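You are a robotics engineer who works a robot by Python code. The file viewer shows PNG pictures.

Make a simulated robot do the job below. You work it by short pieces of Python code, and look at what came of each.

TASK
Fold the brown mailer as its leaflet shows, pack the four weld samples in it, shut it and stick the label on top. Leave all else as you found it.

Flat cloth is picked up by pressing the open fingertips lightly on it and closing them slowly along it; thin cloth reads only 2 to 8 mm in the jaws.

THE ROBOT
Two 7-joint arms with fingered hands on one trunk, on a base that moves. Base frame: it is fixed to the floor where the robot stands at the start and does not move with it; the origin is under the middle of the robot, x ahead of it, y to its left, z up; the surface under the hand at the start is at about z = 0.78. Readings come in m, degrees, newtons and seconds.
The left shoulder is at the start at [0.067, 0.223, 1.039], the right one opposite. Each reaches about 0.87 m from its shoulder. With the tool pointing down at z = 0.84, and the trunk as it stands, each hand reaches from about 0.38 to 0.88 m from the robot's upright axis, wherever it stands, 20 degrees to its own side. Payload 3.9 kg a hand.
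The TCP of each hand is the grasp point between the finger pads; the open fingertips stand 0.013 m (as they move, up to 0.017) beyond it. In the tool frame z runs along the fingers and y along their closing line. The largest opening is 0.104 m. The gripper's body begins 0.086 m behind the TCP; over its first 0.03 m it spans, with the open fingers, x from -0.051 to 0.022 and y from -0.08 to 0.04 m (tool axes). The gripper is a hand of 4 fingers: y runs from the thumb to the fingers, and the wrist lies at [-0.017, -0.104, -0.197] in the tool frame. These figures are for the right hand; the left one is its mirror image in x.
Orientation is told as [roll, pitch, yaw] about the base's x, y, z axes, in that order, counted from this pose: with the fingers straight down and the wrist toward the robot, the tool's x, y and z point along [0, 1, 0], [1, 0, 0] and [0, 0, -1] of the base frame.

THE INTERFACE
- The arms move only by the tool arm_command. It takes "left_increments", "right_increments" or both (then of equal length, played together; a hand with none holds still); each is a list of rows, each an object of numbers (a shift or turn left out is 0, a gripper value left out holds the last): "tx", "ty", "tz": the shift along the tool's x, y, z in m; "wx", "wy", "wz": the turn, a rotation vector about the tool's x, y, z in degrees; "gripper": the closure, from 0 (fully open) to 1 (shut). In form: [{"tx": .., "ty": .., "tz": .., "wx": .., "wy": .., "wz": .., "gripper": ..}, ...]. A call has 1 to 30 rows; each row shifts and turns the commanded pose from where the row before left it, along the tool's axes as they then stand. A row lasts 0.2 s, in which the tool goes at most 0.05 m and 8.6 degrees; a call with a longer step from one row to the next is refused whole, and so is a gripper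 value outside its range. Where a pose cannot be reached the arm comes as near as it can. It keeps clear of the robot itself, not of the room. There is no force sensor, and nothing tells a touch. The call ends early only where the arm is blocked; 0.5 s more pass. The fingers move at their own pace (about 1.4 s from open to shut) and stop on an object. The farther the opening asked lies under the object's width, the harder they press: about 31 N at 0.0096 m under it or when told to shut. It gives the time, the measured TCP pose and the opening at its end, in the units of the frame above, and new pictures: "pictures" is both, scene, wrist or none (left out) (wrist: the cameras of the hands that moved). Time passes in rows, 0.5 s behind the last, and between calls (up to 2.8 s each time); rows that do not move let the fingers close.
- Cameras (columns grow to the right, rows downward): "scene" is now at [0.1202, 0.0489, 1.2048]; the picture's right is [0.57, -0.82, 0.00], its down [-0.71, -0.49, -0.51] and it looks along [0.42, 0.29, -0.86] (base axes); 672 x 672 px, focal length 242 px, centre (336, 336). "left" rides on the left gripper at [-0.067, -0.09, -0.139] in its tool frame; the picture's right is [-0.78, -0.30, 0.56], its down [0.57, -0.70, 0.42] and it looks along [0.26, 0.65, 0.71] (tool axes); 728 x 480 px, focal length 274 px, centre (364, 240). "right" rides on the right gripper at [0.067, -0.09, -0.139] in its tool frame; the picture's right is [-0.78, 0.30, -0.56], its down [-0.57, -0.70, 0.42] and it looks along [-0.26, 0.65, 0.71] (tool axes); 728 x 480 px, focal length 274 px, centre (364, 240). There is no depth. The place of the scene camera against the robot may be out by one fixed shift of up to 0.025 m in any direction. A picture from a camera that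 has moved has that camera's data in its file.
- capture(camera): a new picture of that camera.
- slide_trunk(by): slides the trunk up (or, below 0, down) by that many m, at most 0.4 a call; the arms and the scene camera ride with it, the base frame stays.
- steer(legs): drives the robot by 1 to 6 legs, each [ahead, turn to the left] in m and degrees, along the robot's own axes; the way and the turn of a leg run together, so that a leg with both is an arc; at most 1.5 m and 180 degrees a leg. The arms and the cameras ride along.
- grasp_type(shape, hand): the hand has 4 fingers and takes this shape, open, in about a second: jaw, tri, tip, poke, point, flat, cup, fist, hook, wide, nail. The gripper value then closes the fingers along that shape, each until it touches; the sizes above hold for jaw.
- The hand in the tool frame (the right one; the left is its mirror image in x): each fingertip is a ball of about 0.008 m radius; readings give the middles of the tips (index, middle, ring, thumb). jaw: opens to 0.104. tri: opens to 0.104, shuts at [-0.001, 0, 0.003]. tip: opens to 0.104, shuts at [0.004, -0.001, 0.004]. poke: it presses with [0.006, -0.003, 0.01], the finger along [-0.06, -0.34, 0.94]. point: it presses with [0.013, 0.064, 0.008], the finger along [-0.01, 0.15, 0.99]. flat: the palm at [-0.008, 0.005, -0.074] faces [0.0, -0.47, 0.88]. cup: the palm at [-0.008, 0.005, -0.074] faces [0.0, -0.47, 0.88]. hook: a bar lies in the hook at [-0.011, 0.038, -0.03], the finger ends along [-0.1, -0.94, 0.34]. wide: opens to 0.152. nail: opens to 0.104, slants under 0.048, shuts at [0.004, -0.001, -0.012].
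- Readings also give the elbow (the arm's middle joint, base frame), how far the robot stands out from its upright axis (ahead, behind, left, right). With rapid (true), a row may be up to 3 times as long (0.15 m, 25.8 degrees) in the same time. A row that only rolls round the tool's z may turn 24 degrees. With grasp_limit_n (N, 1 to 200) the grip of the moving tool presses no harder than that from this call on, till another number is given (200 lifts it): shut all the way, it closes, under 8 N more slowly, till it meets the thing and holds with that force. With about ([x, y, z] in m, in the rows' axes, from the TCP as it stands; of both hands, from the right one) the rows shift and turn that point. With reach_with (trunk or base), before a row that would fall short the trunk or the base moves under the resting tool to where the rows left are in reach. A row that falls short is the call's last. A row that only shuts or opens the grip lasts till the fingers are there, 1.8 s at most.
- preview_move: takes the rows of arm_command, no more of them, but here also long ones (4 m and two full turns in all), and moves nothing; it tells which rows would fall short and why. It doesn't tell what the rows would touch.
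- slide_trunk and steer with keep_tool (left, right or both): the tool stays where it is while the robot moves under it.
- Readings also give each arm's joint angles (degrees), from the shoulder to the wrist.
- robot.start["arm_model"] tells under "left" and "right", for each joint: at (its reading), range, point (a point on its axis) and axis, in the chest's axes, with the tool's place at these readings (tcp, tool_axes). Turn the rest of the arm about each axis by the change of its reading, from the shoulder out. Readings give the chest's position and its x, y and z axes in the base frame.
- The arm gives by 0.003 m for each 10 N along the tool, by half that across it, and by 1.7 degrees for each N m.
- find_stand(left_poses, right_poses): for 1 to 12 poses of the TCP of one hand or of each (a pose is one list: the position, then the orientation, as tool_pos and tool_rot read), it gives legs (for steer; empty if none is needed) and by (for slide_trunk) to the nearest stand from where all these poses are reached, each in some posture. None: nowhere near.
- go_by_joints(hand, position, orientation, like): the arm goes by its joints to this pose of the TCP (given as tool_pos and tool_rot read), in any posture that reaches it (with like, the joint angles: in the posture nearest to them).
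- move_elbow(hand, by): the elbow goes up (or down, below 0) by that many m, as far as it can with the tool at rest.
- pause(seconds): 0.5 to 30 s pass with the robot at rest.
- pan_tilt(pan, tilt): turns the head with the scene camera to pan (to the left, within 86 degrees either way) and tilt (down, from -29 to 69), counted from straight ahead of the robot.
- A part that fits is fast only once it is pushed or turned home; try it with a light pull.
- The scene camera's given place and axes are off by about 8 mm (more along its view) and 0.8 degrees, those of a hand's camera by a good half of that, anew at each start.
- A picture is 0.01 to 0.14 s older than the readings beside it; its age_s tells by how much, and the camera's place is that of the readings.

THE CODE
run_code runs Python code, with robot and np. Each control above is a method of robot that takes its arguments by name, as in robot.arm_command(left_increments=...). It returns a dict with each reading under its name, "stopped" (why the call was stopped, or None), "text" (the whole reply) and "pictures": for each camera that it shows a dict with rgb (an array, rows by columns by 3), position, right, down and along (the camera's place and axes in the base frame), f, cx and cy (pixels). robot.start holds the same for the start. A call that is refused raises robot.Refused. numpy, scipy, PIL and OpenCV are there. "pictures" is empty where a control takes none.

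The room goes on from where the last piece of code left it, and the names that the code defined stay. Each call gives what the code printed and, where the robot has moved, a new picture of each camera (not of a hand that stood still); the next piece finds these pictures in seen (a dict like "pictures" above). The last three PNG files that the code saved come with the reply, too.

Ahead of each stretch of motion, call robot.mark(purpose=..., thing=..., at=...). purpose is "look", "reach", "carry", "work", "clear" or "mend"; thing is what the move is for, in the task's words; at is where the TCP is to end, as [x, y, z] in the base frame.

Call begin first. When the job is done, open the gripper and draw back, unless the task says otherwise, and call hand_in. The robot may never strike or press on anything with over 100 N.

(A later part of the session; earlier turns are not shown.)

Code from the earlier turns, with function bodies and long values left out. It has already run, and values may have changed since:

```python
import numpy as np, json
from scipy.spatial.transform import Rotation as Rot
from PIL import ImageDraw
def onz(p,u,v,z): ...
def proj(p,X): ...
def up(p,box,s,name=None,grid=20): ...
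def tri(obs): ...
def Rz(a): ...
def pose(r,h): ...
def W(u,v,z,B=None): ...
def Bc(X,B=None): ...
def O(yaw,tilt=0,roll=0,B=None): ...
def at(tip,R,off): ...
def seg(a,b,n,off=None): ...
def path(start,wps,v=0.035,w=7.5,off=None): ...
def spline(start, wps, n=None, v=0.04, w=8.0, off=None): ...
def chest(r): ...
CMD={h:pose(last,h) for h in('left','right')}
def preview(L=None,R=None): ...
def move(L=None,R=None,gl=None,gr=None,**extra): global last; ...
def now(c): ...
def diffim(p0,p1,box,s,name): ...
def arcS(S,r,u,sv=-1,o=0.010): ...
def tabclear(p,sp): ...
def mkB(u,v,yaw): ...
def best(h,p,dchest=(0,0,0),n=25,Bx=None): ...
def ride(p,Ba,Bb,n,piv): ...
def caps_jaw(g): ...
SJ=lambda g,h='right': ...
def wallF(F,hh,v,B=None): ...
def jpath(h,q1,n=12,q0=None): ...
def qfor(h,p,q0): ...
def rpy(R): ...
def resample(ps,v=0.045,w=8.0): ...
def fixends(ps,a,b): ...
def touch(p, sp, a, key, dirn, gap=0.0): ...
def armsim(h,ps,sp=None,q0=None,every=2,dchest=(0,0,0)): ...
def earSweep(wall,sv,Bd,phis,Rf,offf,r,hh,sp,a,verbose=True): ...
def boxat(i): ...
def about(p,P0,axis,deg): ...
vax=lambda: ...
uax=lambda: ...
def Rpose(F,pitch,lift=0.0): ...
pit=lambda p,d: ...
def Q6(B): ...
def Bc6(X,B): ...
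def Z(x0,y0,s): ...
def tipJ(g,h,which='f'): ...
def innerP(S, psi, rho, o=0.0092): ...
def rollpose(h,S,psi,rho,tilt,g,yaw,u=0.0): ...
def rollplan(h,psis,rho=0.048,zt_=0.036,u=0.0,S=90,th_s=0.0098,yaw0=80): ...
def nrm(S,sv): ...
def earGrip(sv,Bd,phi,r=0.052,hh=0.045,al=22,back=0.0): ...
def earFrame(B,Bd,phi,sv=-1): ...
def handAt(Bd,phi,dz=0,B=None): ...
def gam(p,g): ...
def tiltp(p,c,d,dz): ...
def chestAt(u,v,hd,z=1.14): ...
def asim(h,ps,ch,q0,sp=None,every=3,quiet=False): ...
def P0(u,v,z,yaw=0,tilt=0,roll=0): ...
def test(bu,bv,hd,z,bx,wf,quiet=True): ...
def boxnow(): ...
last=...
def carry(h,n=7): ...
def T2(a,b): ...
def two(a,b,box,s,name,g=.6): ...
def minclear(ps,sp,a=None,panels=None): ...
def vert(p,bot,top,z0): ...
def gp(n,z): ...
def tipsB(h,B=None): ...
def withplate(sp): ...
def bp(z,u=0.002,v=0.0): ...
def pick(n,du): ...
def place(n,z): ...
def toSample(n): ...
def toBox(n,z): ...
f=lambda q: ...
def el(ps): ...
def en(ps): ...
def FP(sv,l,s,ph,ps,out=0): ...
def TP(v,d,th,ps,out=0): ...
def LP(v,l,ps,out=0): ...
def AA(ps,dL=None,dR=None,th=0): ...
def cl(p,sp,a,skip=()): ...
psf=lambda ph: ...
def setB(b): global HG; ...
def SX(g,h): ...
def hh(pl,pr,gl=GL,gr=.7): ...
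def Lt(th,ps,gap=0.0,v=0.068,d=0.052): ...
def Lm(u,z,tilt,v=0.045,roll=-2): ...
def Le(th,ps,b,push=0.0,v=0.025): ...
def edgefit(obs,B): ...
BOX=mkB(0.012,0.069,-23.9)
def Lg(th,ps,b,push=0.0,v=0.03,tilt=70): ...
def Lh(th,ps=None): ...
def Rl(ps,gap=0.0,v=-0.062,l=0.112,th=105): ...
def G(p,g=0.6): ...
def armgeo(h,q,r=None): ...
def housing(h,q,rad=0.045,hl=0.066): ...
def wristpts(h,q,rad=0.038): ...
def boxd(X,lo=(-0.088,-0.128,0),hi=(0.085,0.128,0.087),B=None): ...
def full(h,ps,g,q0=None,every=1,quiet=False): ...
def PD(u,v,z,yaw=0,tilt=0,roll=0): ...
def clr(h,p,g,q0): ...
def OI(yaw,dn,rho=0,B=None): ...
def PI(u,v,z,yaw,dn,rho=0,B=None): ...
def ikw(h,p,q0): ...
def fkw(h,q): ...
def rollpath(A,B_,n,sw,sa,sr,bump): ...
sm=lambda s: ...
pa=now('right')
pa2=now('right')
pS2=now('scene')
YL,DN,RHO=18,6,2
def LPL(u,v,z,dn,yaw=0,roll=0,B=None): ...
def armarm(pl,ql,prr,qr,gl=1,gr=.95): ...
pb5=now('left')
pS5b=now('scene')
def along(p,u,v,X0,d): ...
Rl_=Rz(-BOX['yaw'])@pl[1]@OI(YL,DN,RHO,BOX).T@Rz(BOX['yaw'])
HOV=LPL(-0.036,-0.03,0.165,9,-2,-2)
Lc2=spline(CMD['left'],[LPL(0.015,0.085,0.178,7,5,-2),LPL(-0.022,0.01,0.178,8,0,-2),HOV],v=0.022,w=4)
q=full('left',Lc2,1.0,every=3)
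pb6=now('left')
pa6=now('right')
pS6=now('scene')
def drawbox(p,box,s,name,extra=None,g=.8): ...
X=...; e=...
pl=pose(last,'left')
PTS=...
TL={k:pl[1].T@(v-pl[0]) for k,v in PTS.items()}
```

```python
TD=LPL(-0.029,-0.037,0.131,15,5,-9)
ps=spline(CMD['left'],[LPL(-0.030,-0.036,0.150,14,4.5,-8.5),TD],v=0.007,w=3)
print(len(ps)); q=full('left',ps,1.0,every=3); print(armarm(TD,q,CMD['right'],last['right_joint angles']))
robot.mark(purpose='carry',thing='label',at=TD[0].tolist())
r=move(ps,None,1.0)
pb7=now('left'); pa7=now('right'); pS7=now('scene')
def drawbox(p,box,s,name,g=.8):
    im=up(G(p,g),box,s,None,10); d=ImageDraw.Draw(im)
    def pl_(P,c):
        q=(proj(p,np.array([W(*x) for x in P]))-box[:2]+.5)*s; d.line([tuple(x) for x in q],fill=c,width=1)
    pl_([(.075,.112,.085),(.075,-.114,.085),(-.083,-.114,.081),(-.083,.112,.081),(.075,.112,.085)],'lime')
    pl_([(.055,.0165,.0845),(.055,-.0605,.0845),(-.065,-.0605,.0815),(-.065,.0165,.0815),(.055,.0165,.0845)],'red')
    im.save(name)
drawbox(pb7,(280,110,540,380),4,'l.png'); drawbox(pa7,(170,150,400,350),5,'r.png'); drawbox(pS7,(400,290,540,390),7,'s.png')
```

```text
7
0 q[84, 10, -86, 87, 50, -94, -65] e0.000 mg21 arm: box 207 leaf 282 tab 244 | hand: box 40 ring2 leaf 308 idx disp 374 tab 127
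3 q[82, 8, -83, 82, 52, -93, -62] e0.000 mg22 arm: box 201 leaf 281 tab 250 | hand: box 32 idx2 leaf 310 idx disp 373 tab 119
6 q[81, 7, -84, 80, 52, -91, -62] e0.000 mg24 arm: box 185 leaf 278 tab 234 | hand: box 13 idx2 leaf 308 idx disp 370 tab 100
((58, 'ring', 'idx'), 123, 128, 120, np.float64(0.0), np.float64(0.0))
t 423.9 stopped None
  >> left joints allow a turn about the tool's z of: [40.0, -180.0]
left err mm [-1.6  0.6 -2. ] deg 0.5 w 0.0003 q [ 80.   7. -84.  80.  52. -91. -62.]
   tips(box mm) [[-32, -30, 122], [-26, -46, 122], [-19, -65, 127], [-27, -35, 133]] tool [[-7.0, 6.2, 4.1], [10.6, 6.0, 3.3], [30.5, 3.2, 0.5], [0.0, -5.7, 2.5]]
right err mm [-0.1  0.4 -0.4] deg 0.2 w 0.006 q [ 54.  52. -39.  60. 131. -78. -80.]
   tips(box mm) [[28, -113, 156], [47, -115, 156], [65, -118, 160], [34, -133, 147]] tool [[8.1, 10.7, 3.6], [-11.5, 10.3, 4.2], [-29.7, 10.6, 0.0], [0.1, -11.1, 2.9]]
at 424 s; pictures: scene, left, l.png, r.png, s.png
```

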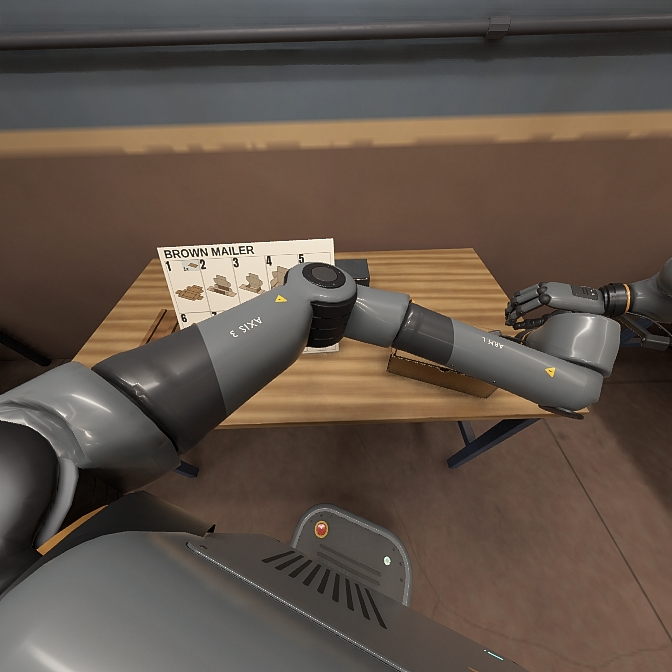

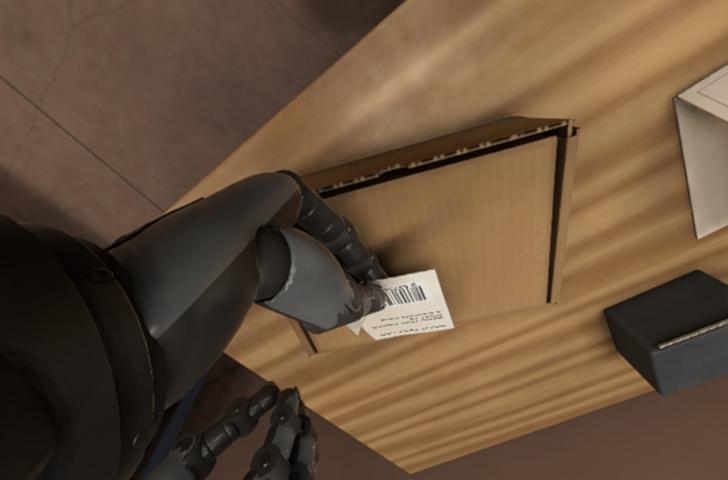

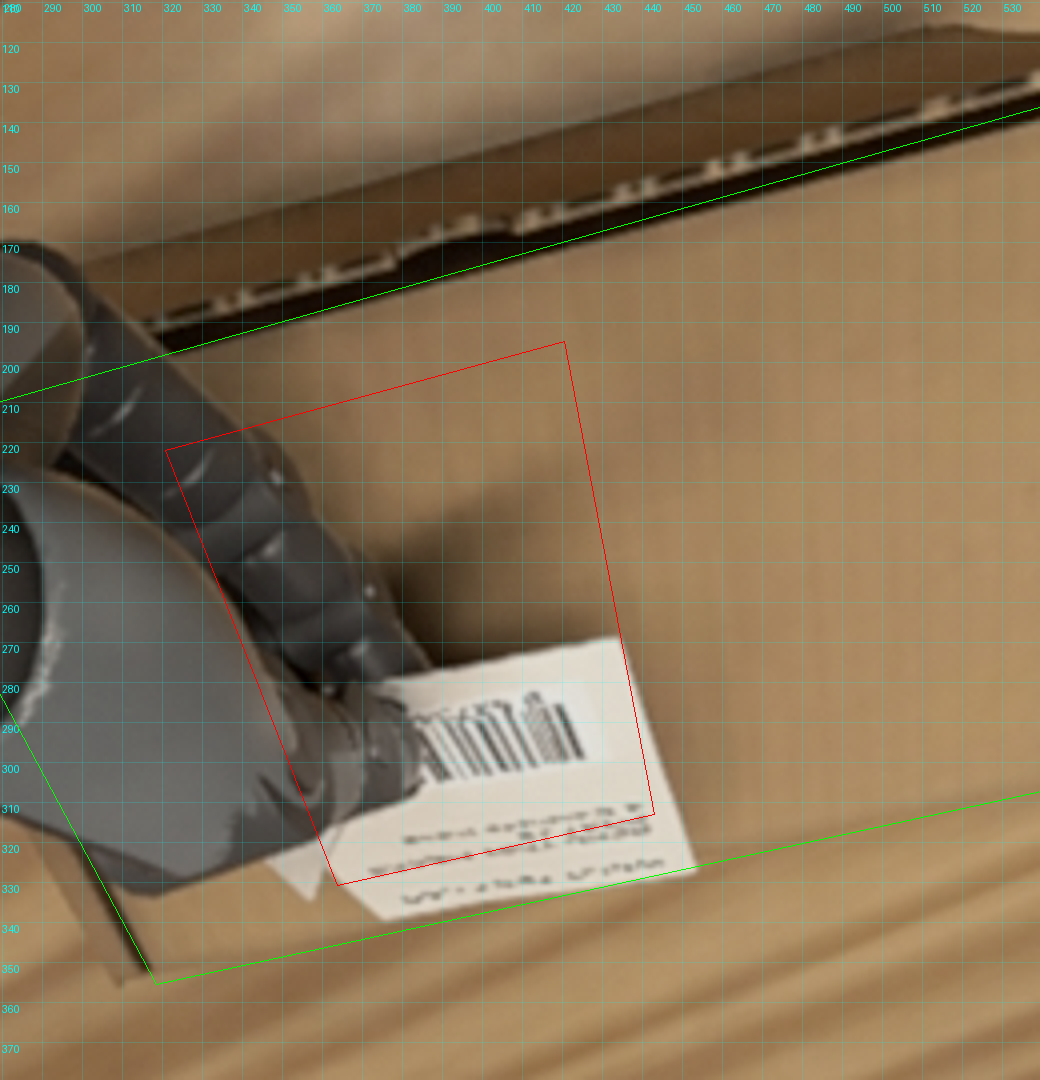

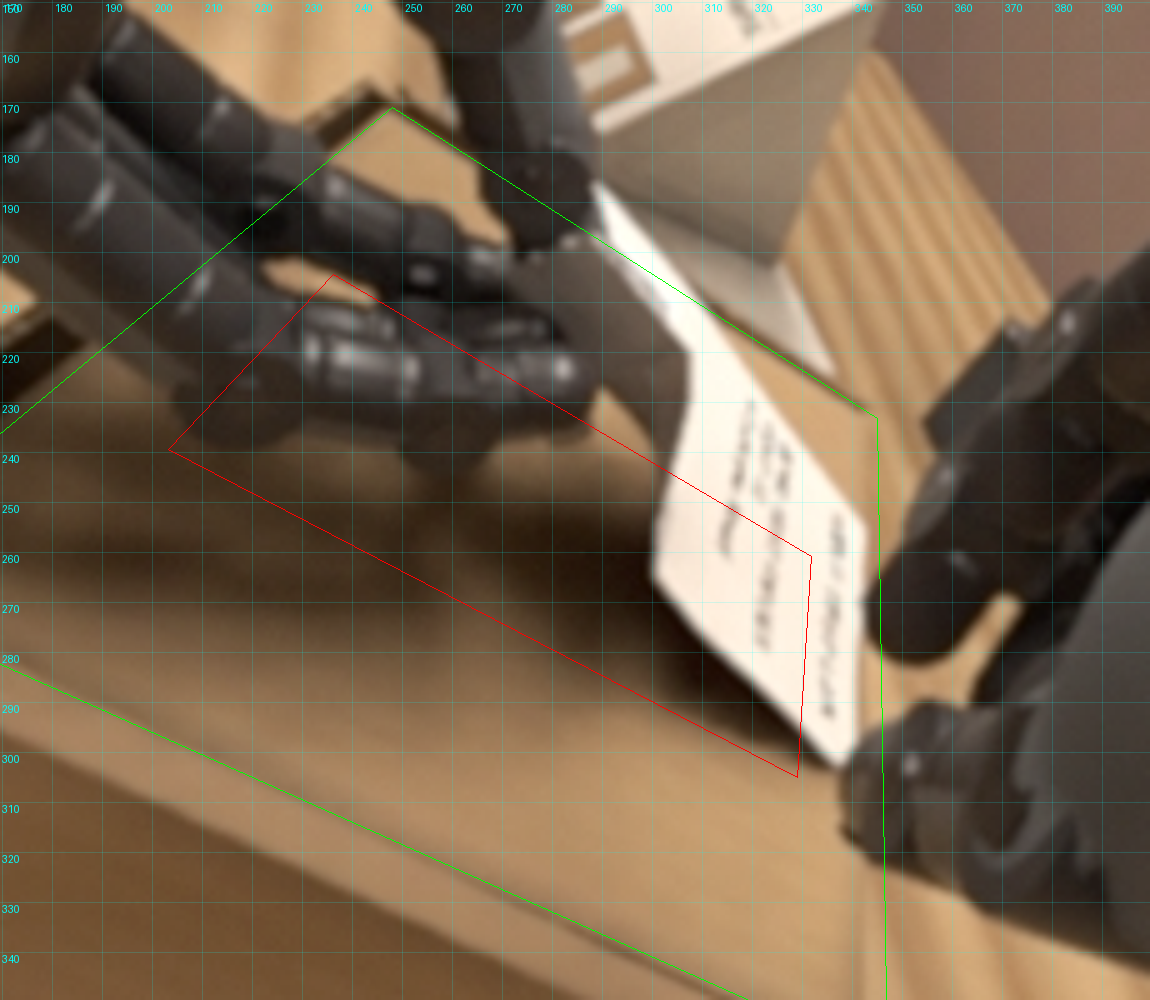

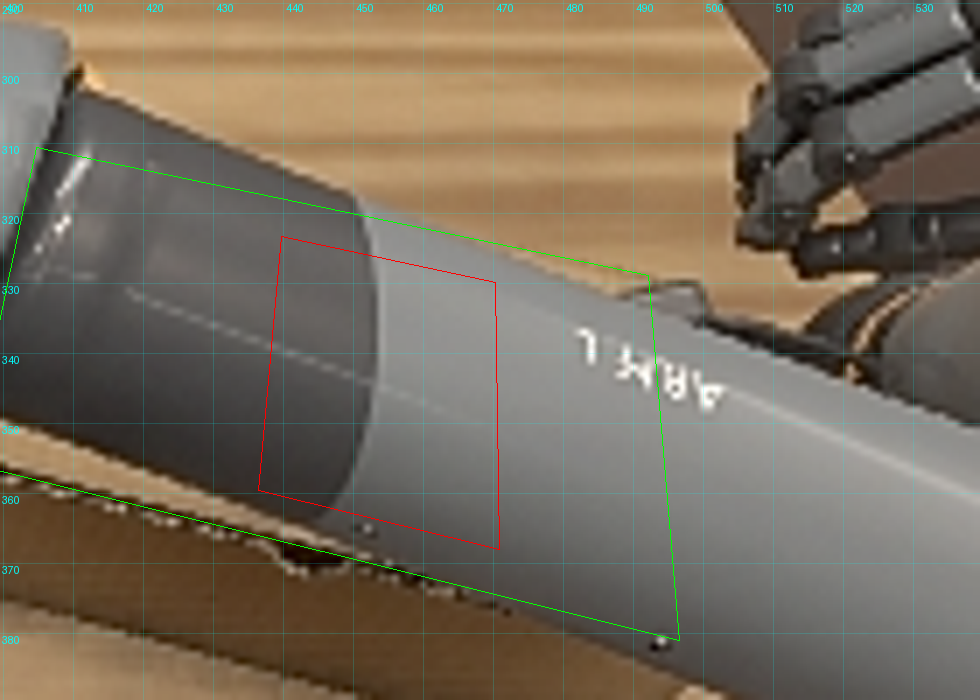

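```python
for nm,obs in dict(farL=[(pb7,454.3,327.5),(pa7,343.3,254.5)],farR=[(pb7,375.5,340.3),(pa7,338.5,304.5)],peak=[(pb7,357.3,335),(pa7,307.7,224)],nearL=[(pb7,434.3,268.3),(pa7,287.5,184.5)]).items():
    X,e=tri(obs); print(nm,np.round(Bc(X),4),[x.tolist() for x in e],[np.round(Bc(onz(p,u,v,W(0,0,0.085)[2]))[:2],4).tolist() for p,u,v in obs])
for p,u,v in[(pb7,552,302.5),(pb7,317,353),(pa7,343,232),(pa7,340,362),(pb7,557,137)]: print(np.round(Bc(onz(p,u,v,W(0,0,0.085)[2])),4))
```

```text
farL [0.0626 0.0221 0.0969] [[0.0, 0.0], [-0.0, 0.0]] [[0.077, 0.0244], [0.0717, 0.0468]]
farR [ 0.0668 -0.0527  0.0862] [[-0.7, -1.7], [1.7, -0.5]] [[0.0708, -0.053], [0.0656, -0.0531]]
peak [-0.0047 -0.0509  0.1395] [[-1.0, -2.4], [2.0, -0.4]] [[0.0581, -0.0679], [0.0141, 0.0658]]
nearL [-0.0362  0.0095  0.1336] [[1.0, 1.9], [-1.4, 0.1]] [[0.0009, 0.016], [-0.032, 0.1446]]
[0.0721 0.1154 0.085 ]
[ 0.0706 -0.1141  0.085 ]
[0.0713 0.1119 0.085 ]
[ 0.0682 -0.117   0.085 ]
[-0.0806  0.1091  0.085 ]
at 424 s; pictures: none, as the robot has not moved
```

```python
cp,cR=chest(last)
LD=LPL(-0.046,-0.034,0.118,22,1,-7)
psL=path(CMD['left'],[LD],v=0.004,w=2)
thR=np.array([0.0001,-0.0111,0.0029])
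RT=O(88,27,0)
RH=at(W(0.041,-0.024,0.112),RT,thR); RP=at(W(0.041,-0.023,0.088),RT,thR)
psR=spline(CMD['right'],[at(W(0.04,-0.06,0.132),RT,thR),RH],n=9,v=0.016)
print(len(psL),len(psR)); q=full('left',psL,1.0,every=9); q2=full('right',psR+[RP],.95,every=4)
print(armarm(LD,q,RH,q2),armarm(LD,q,RP,q2))
preview(psL,psR+[RP])
```

```text
6 9
0 q[80, 7, -83, 81, 53, -91, -63] e0.000 mg24 arm: box 186 leaf 277 tab 235 | hand: box 12 idx2 leaf 307 idx disp 371 tab 99
5 q[79, 8, -82, 83, 57, -91, -68] e0.000 mg24 arm: box 188 leaf 273 tab 240 | hand: box 3 ring2 leaf 302 idx disp 377 tab 90
0 q[54, 51, -40, 61, 131, -77, -80] e0.000 mg33 arm: box 208 leaf 549 tab 230 | hand: box 51 th leaf 381 idx2 disp 384 tab 138
4 q[56, 46, -42, 62, 128, -74, -78] e0.000 mg36 arm: box 167 leaf 495 tab 221 | hand: box 40 th leaf 329 idx2 disp 334 tab 127
8 q[56, 41, -45, 61, 126, -70, -78] e0.000 mg38 arm: box 123 leaf 445 tab 198 | hand: box 17 th leaf 281 idx2 disp 288 tab 104
9 q[56, 39, -45, 58, 126, -70, -81] e0.000 mg38 arm: box 101 leaf 440 tab 174 | hand: box -7 th leaf 277 idx2 disp 282 tab 80
((60, 'th', 'th'), 50, 96, 52, np.float64(0.0), np.float64(0.0)) ((54, 'ring', 'th2'), 50, 112, 49, np.float64(0.0), np.float64(0.0))
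rows 10 every row is in reach
left fingertips at the last pose, as now bent (base frame): [[0.282, 0.245, 0.891], [0.285, 0.227, 0.891], [0.288, 0.208, 0.894], [0.288, 0.239, 0.902]]
right fingertips at the last pose, as now bent (base frame): [[0.369, 0.259, 0.878], [0.387, 0.255, 0.877], [0.406, 0.251, 0.881], [0.374, 0.238, 0.869]]
at 424 s; pictures: scene
```

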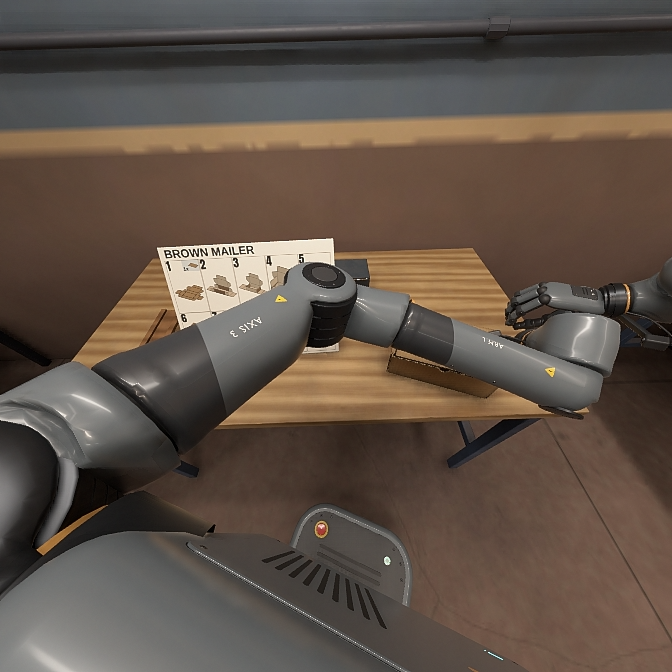

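```python
LD=LPL(-0.046,-0.034,0.120,22,1,-7)
psL=seg(CMD['left'],LD,7)
robot.mark(purpose='carry',thing='label',at=LD[0].tolist())
r=move(psL,psR,1.0,0.95)
pb8=now('left'); pa8=now('right')
drawbox(pb8,(280,130,540,400),4,'l.png'); drawbox(pa8,(130,150,430,420),4,'r.png')
```

```text
t 426.0 stopped None
  >> left joints allow a turn about the tool's z of: [30.0, -180.0]
  >> right joints allow a turn about the tool's z of: [40.0, -20.0]
left err mm [-2.1 -0.7 -2.2] deg 0.2 w 0.0003 q [ 80.   8. -83.  83.  57. -91. -67.]
   tips(box mm) [[-50, -28, 111], [-45, -44, 111], [-39, -64, 114], [-43, -33, 122]] tool [[-7.0, 6.2, 4.1], [10.6, 6.0, 3.3], [30.5, 3.2, 0.5], [0.0, -5.7, 2.5]]
right err mm [0.7 1.7 0.2] deg 0.1 w 0.006 q [ 57.  41. -45.  61. 127. -70. -79.]
   tips(box mm) [[34, -2, 121], [54, -3, 121], [72, -5, 125], [42, -22, 112]] tool [[8.1, 10.7, 3.6], [-11.5, 10.3, 4.2], [-29.7, 10.6, 0.0], [0.1, -11.1, 2.9]]
at 426 s; pictures: scene, right, left, l.png, r.png
```

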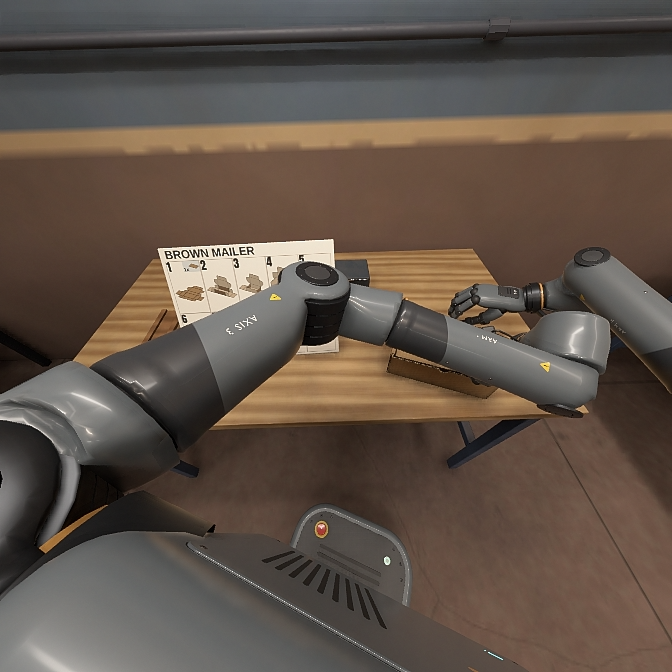

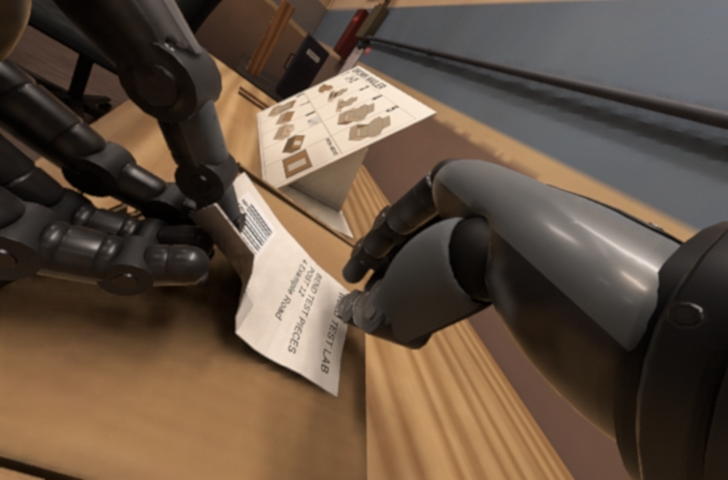

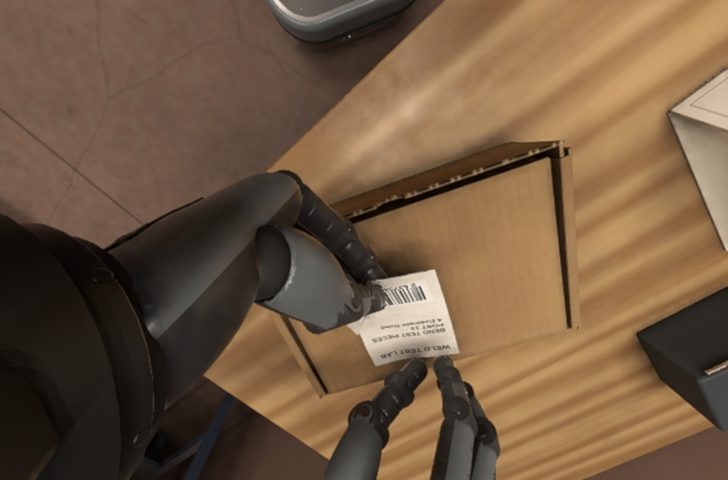

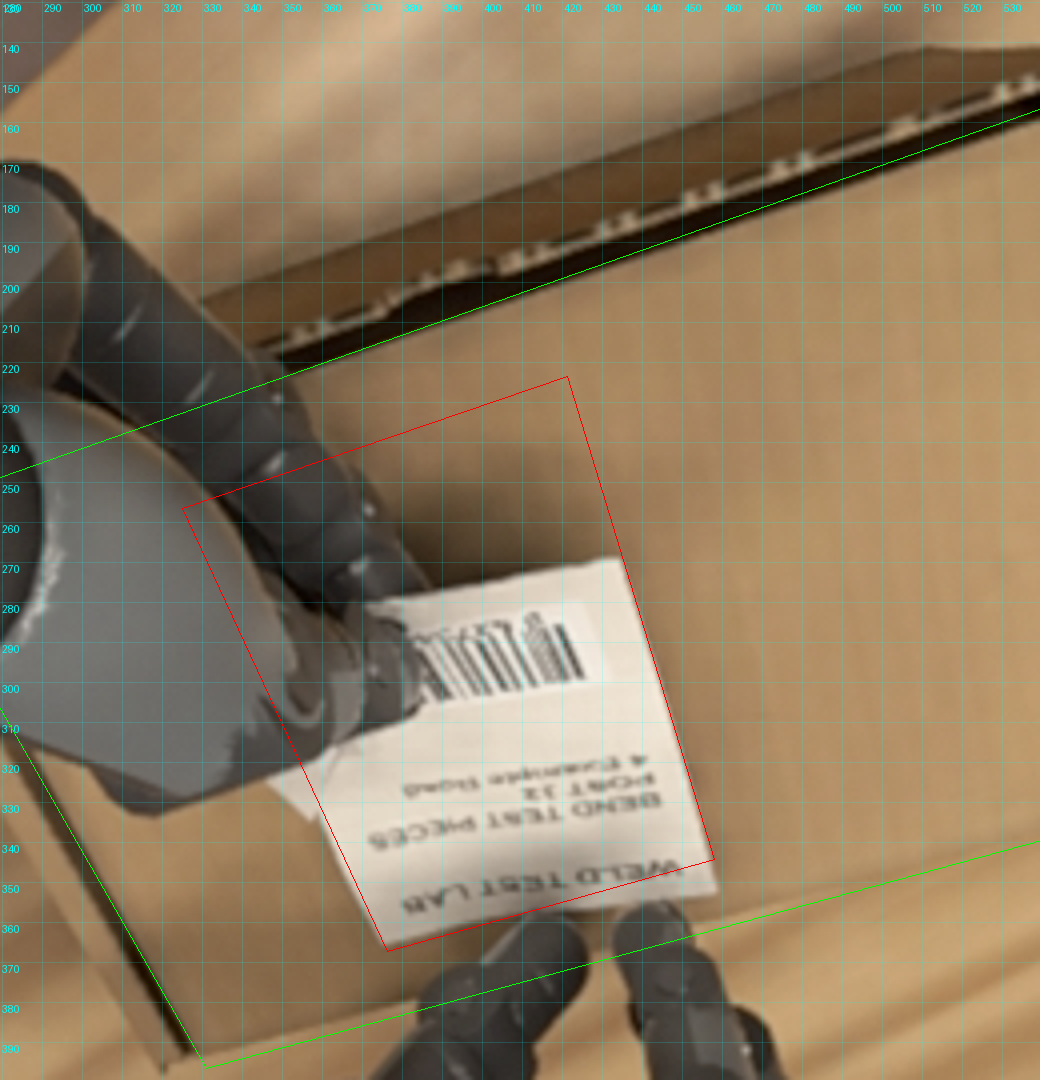

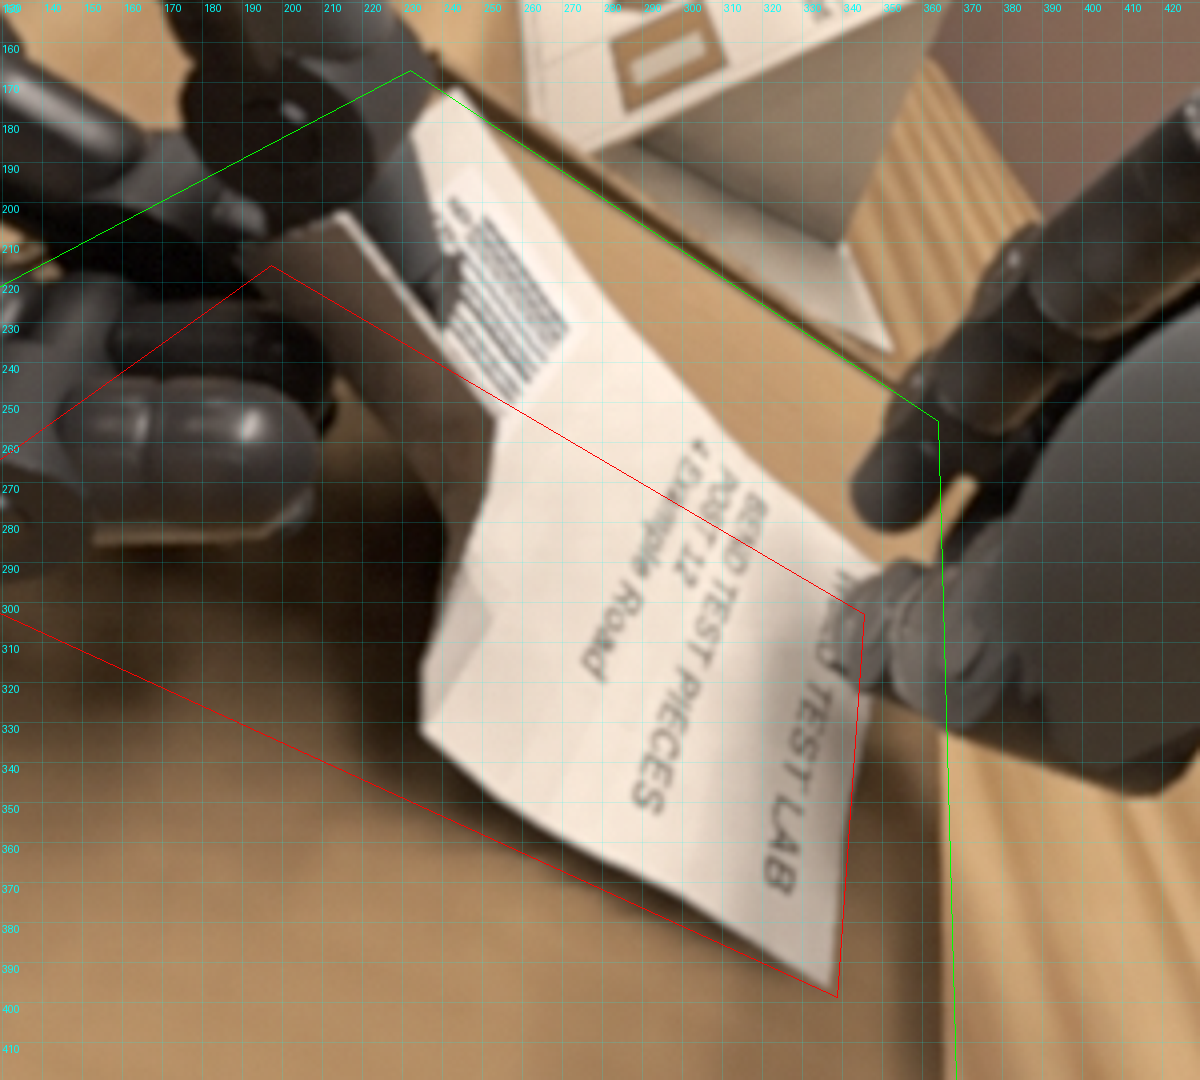

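```python
RP=at(W(0.040,-0.0235,0.0865),RT,thR)
psR=path(CMD['right'],[at(W(0.040,-0.0235,0.097),RT,thR)+(0.008,),RP+(0.004,)])
robot.mark(purpose='work',thing='label (tack its far end)',at=RP[0].tolist())
r=move(None,psR,None,0.95)
pb9=now('left'); pa9=now('right')
drawbox(pb9,(280,130,540,400),4,'l.png'); drawbox(pa9,(130,110,430,380),4,'r.png')
```

```text
t 427.4 stopped None
  >> right joints allow a turn about the tool's z of: [50.0, -20.0]
left err mm [-3.4 -0.  -1.6] deg 0.3 w 0.0003 q [ 80.   9. -83.  83.  57. -91. -67.]
   tips(box mm) [[-51, -27, 111], [-45, -44, 112], [-40, -63, 114], [-44, -31, 123]] tool [[-7.0, 6.2, 4.1], [10.6, 4.8, 3.5], [30.5, 3.2, 0.5], [-0.8, -6.9, 2.9]]
right err mm [ 1.1 -1.7  5. ] deg 0.3 w 0.0069 q [ 56.  39. -45.  58. 126. -70. -81.]
   tips(box mm) [[34, -5, 101], [53, -6, 100], [71, -8, 104], [40, -21, 95]] tool [[8.1, 10.7, 3.6], [-11.5, 10.3, 4.2], [-29.7, 10.6, 0.0], [1.4, -6.0, 1.3]]
at 427 s; pictures: scene, right, l.png, r.png
```

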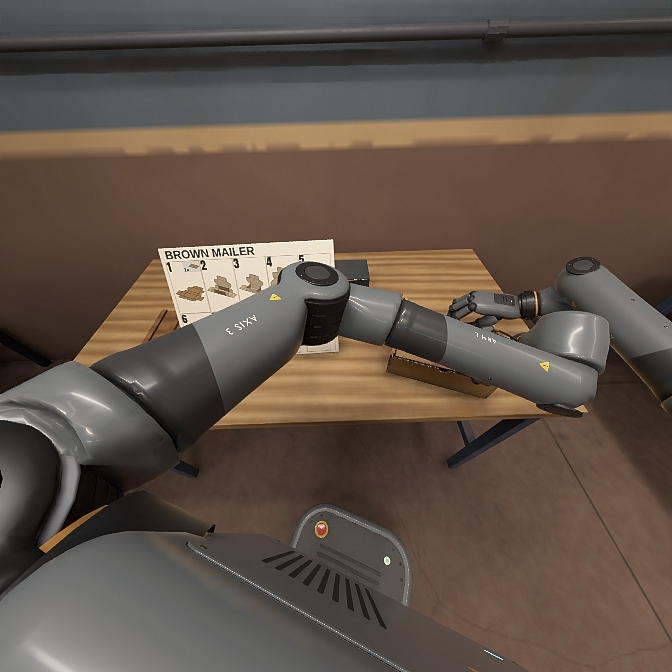

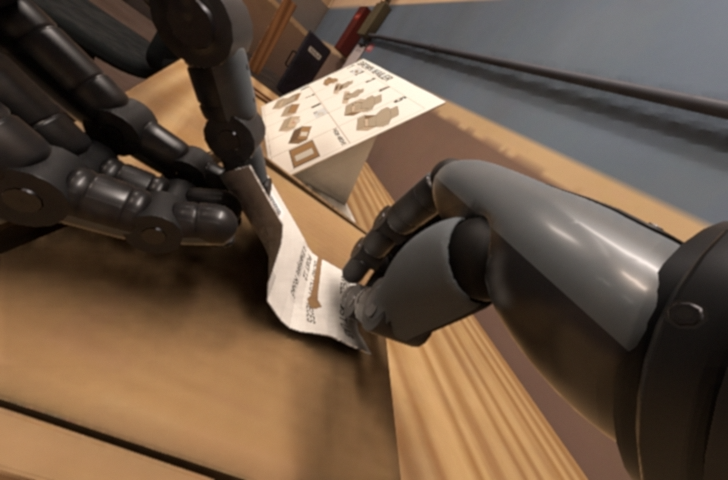

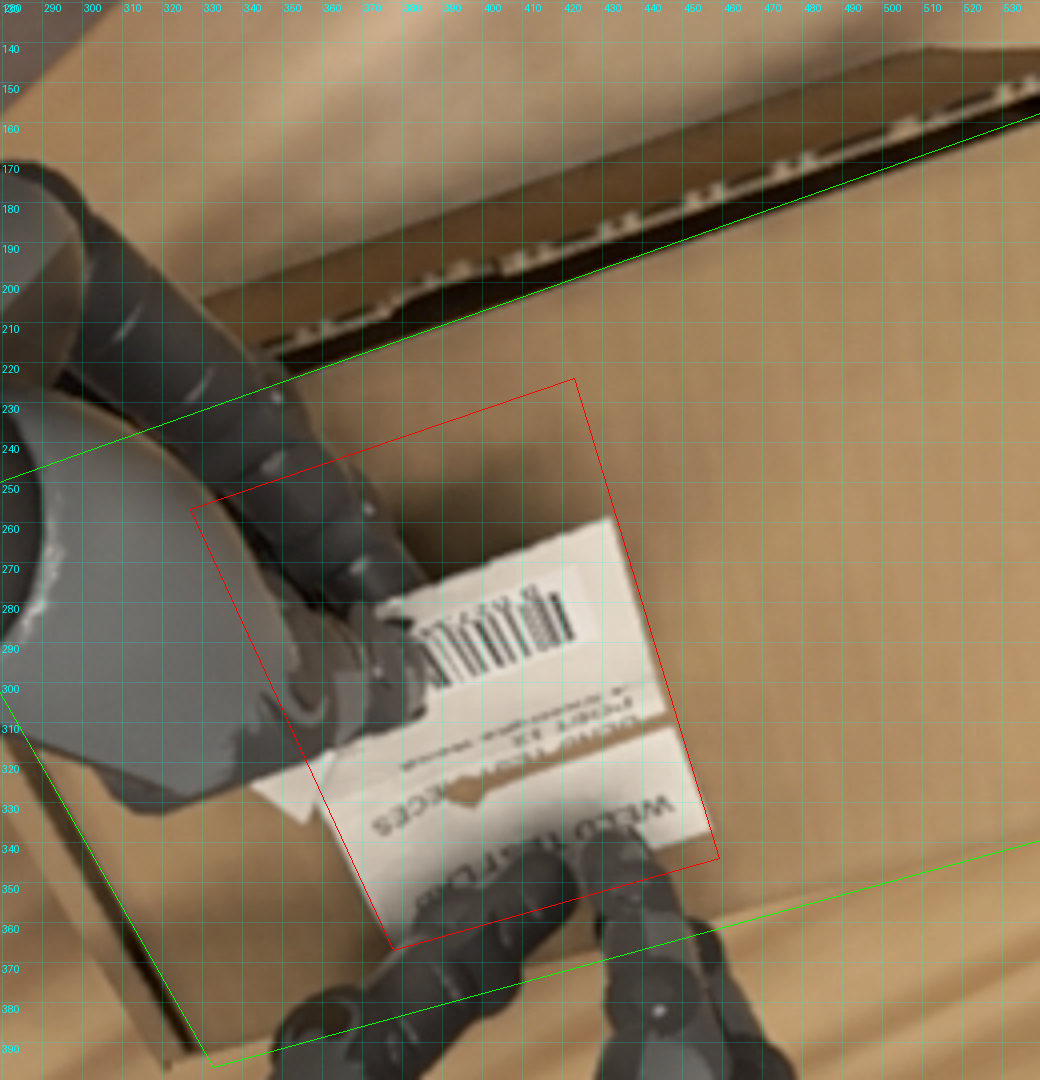

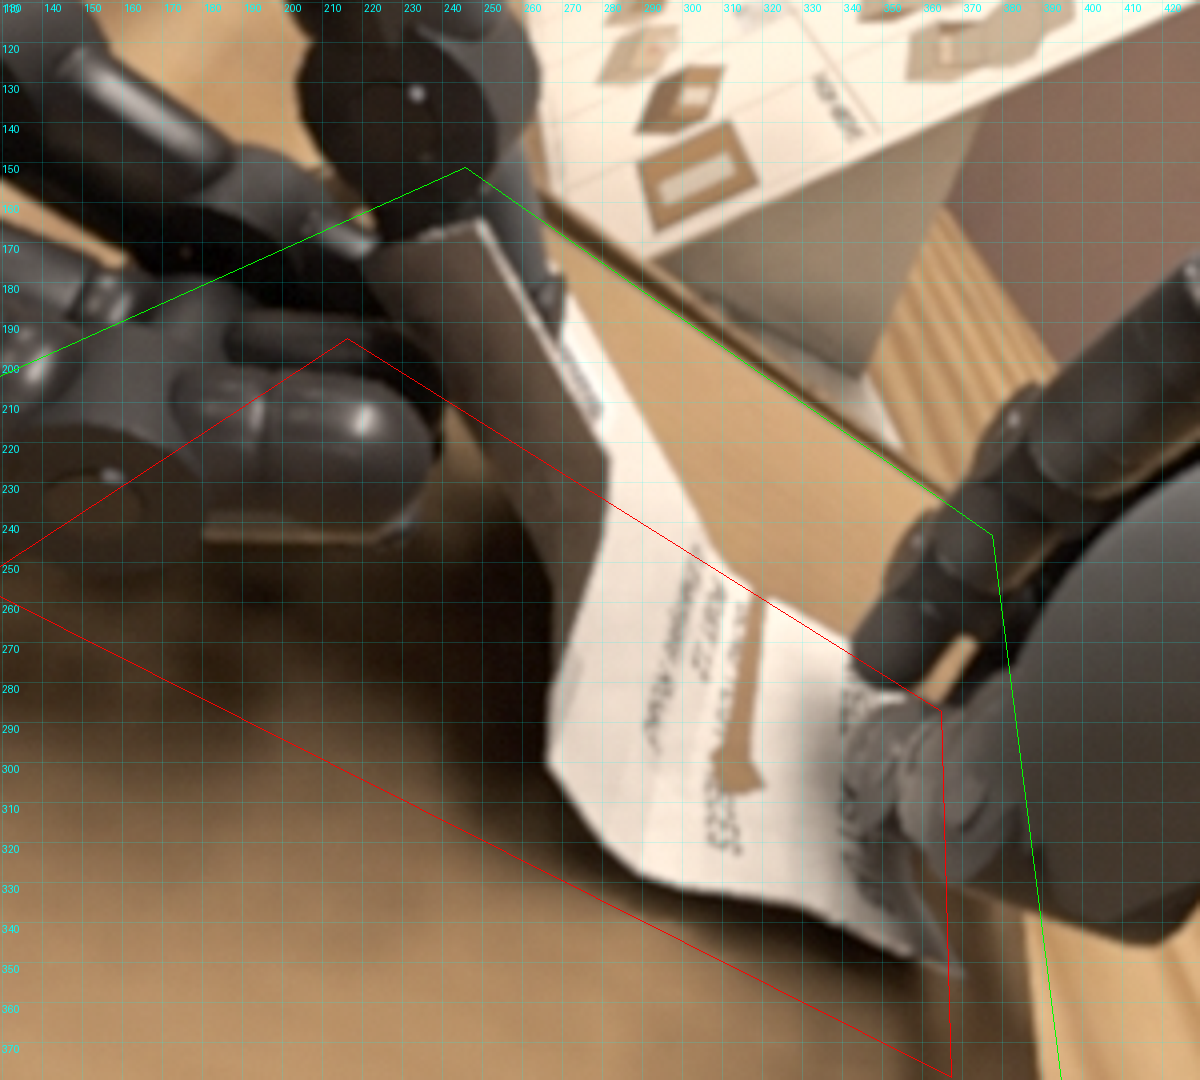

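```python
a=LPL(-0.046,-0.034,0.123,22,1,-7); b=LPL(-0.050,-0.034,0.128,22,1,-7); c=LPL(-0.10,-0.034,0.133,22,1,-7)
ps=[a,b]+seg(b,c,5); g=[0.92,0.82]+[0.75]*5
full('left',ps,g,every=2)
robot.mark(purpose='clear',thing='label',at=c[0].tolist())
r=move(ps,None,g)
pb10=now('left'); pa10=now('right')
drawbox(pb10,(280,170,540,440),4,'l.png'); drawbox(pa10,(130,110,430,380),4,'r.png')
```

```text
0 q[80, 9, -83, 83, 58, -91, -68] e0.000 mg24 arm: box 193 leaf 276 tab 245 | hand: box 7 ring2 leaf 303 idx disp 377 tab 94
2 q[80, 9, -82, 86, 58, -93, -66] e0.000 mg22 arm: box 203 leaf 279 tab 251 | hand: box 10 ring leaf 304 idx disp 385 tab 97
4 q[80, 10, -82, 90, 57, -95, -63] e0.000 mg20 arm: box 212 leaf 283 tab 254 | hand: box 12 ring leaf 307 idx disp 399 tab 99
6 q[79, 10, -82, 94, 57, -97, -60] e0.000 mg18 arm: box 221 leaf 287 tab 257 | hand: box 21 ring leaf 311 idx disp 414 tab 101
t 430.0 stopped None
  >> left joints allow a turn about the tool's z of: [40.0, -190.0]
left err mm [-1.9 -0.  -0.8] deg 0.3 w 0.0266 q [ 79.  10. -82.  94.  57. -97. -60.]
   tips(box mm) [[-110, -27, 113], [-105, -46, 112], [-100, -65, 112], [-90, -30, 149]] tool [[-8.6, 19.7, 4.4], [11.4, 20.8, 3.4], [30.7, 20.9, 1.6], [0.0, -21.1, 2.8]]
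right err mm [0.7 2.6 6.5] deg 0.4 w 0.0083 q [ 56.  39. -45.  58. 126. -70. -81.]
   tips(box mm) [[33, -1, 102], [53, -2, 102], [71, -4, 106], [41, -21, 95]] tool [[8.1, 10.7, 3.6], [-11.5, 10.3, 4.2], [-29.7, 10.6, 0.0], [0.1, -10.7, 1.3]]
at 430 s; pictures: scene, right, left, l.png, r.png
```

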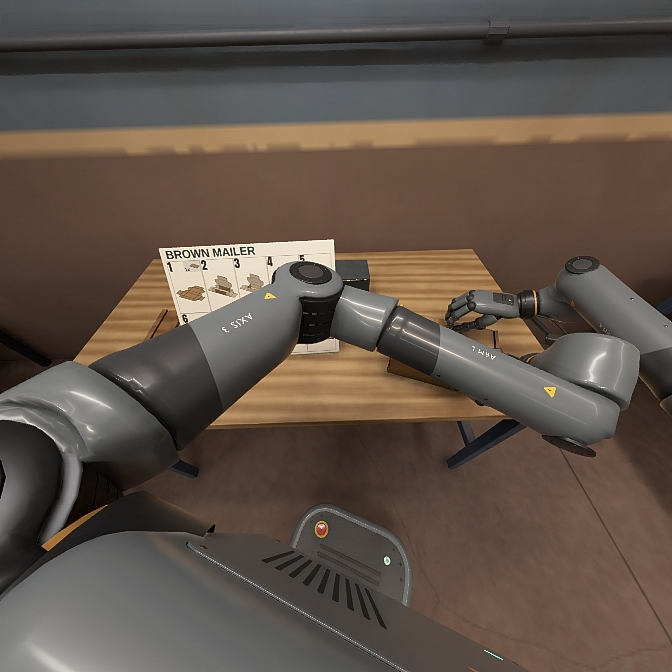

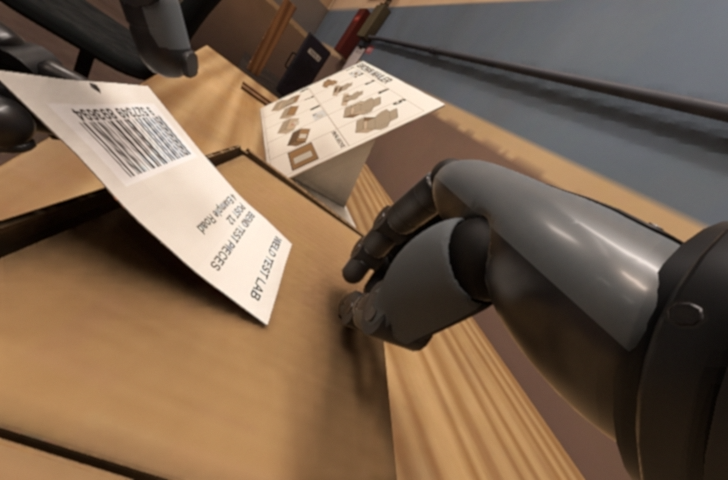

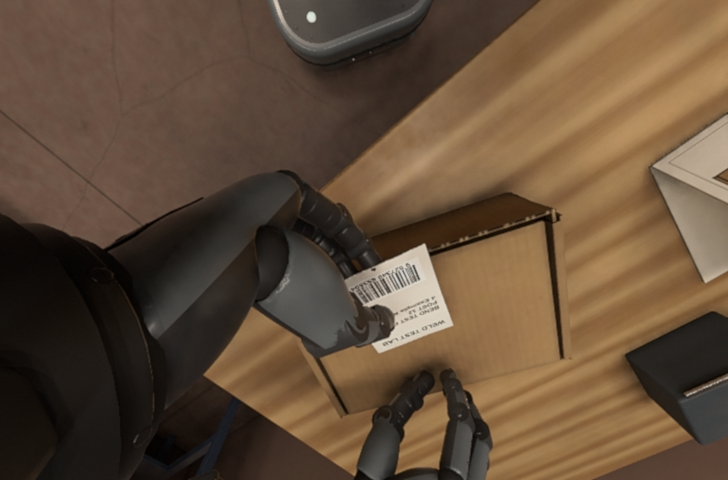

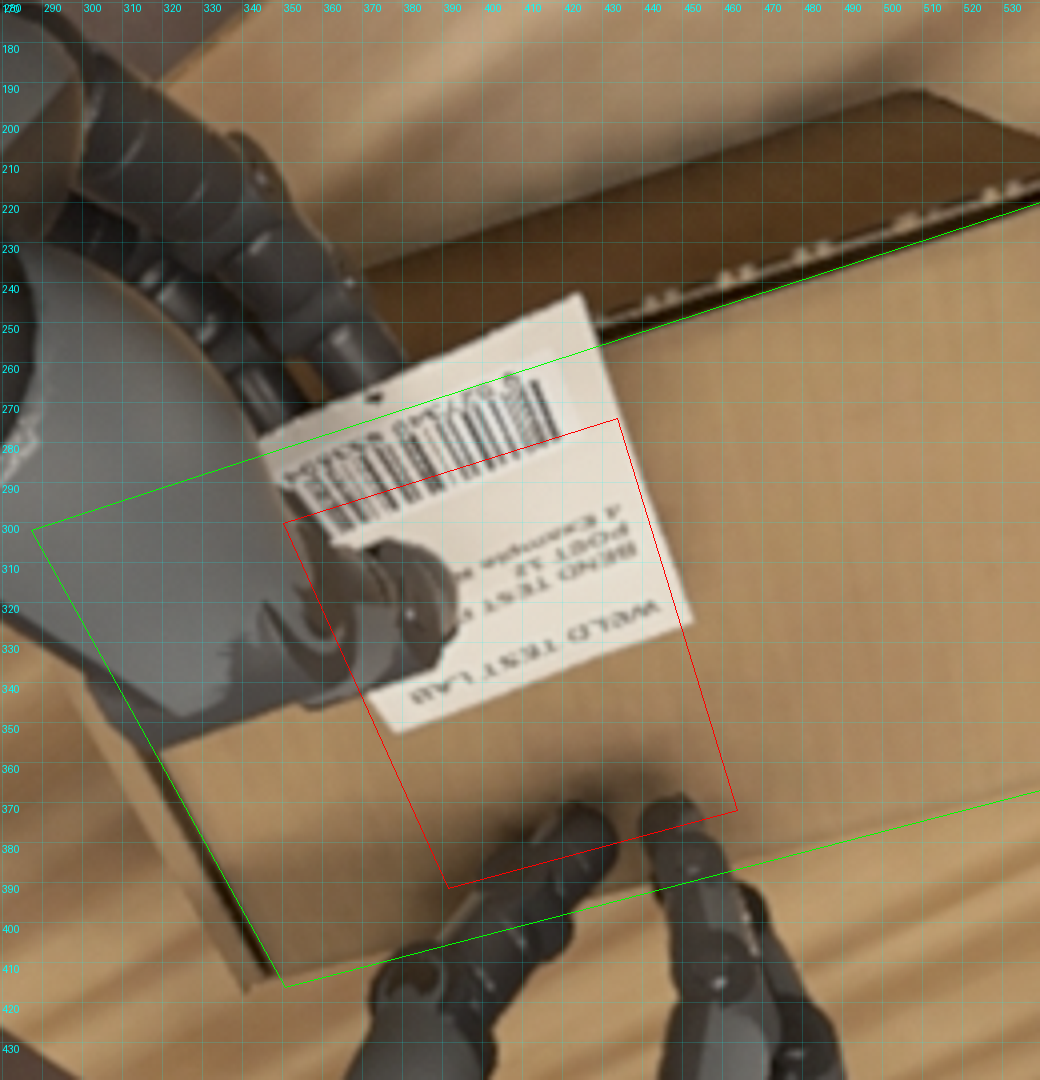

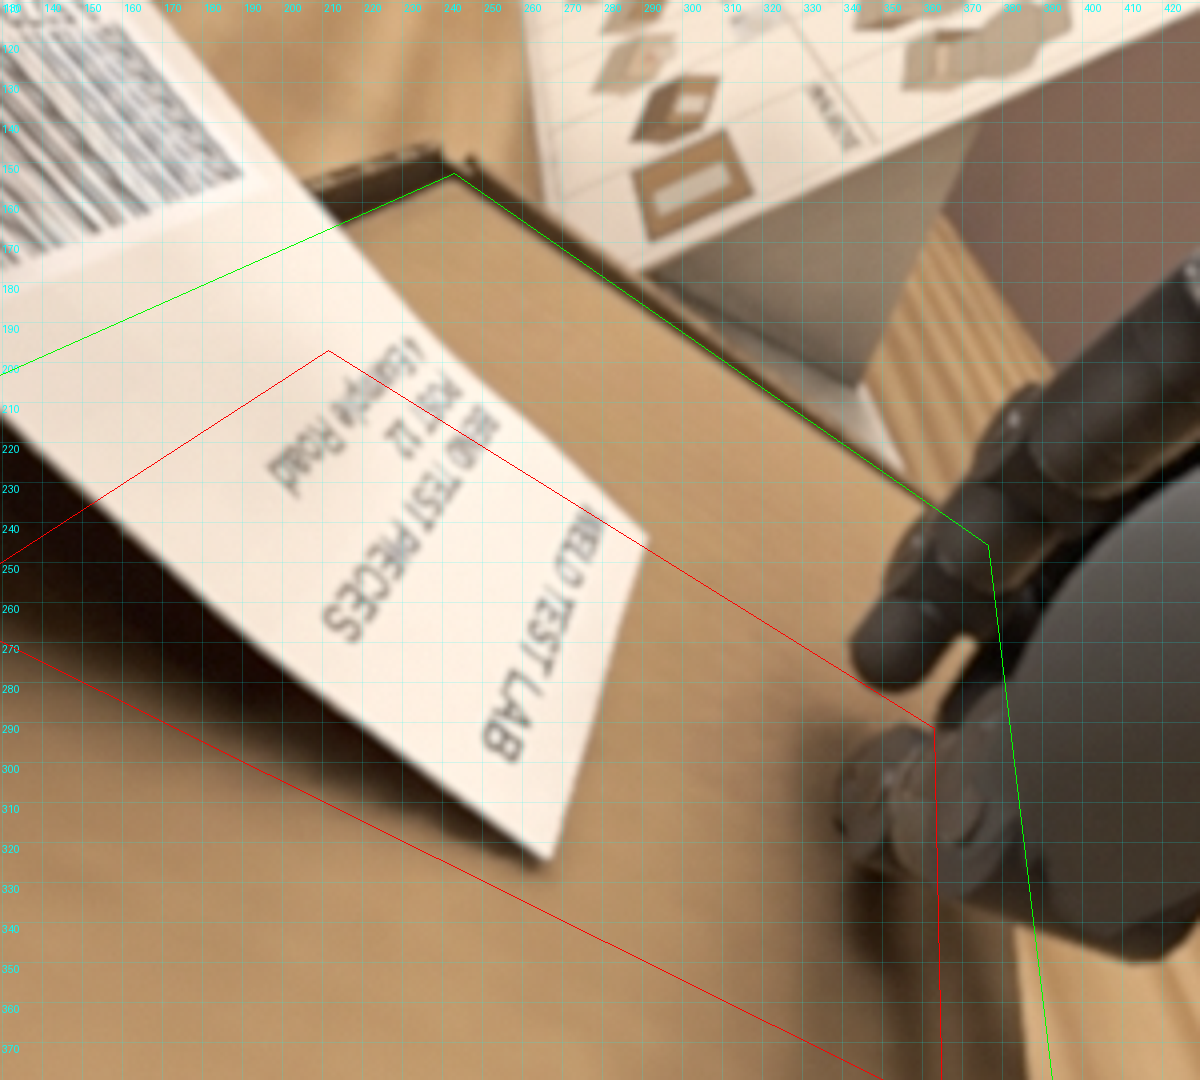

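```python
for nm,obs in dict(farL=[(pb10,453,325.3),(pa10,291.8,243.5)],farR=[(pb10,378.3,353),(pa10,267,325)],nearL=[(pb10,425,242.3),(pa10,147,85)],dot=[(pb10,373,269),(pa10,96.5,87.5)]).items():
    X,e=tri(obs); print(nm,np.round(Bc(X),4),[x.tolist() for x in e],[np.round(Bc(onz(p,u,v,W(0,0,0.084)[2]))[:2],4).tolist() for p,u,v in obs])
up(G(pa10,.55),(0,20,240,220),5,'a.png',20)
up(G(pb10,.6),(320,225,440,320),9,'b.png',10)
up(G(pa9,.55),(250,220,420,380),6,'c.png',20)
```

```text
farL [-0.0079  0.0192  0.0841] [[-0.4, -0.5], [0.8, -0.2]] [[-0.0072, 0.0194], [-0.0083, 0.0186]]
farR [-0.0026 -0.0561  0.0859] [[-0.4, -0.5], [1.4, -0.4]] [[0.0001, -0.0565], [-0.0027, -0.0549]]
nearL [-0.1156  0.0133  0.1183] [[-0.8, -0.6], [1.6, 0.2]] [[-0.0978, 0.0169], [-0.1635, 0.1003]]
dot [-0.1093 -0.0257  0.1201] [[-0.5, -0.3], [1.4, 0.3]] [[-0.0895, -0.0305], [-0.1575, 0.0464]]
at 430 s; pictures: a.png, b.png, c.png
```

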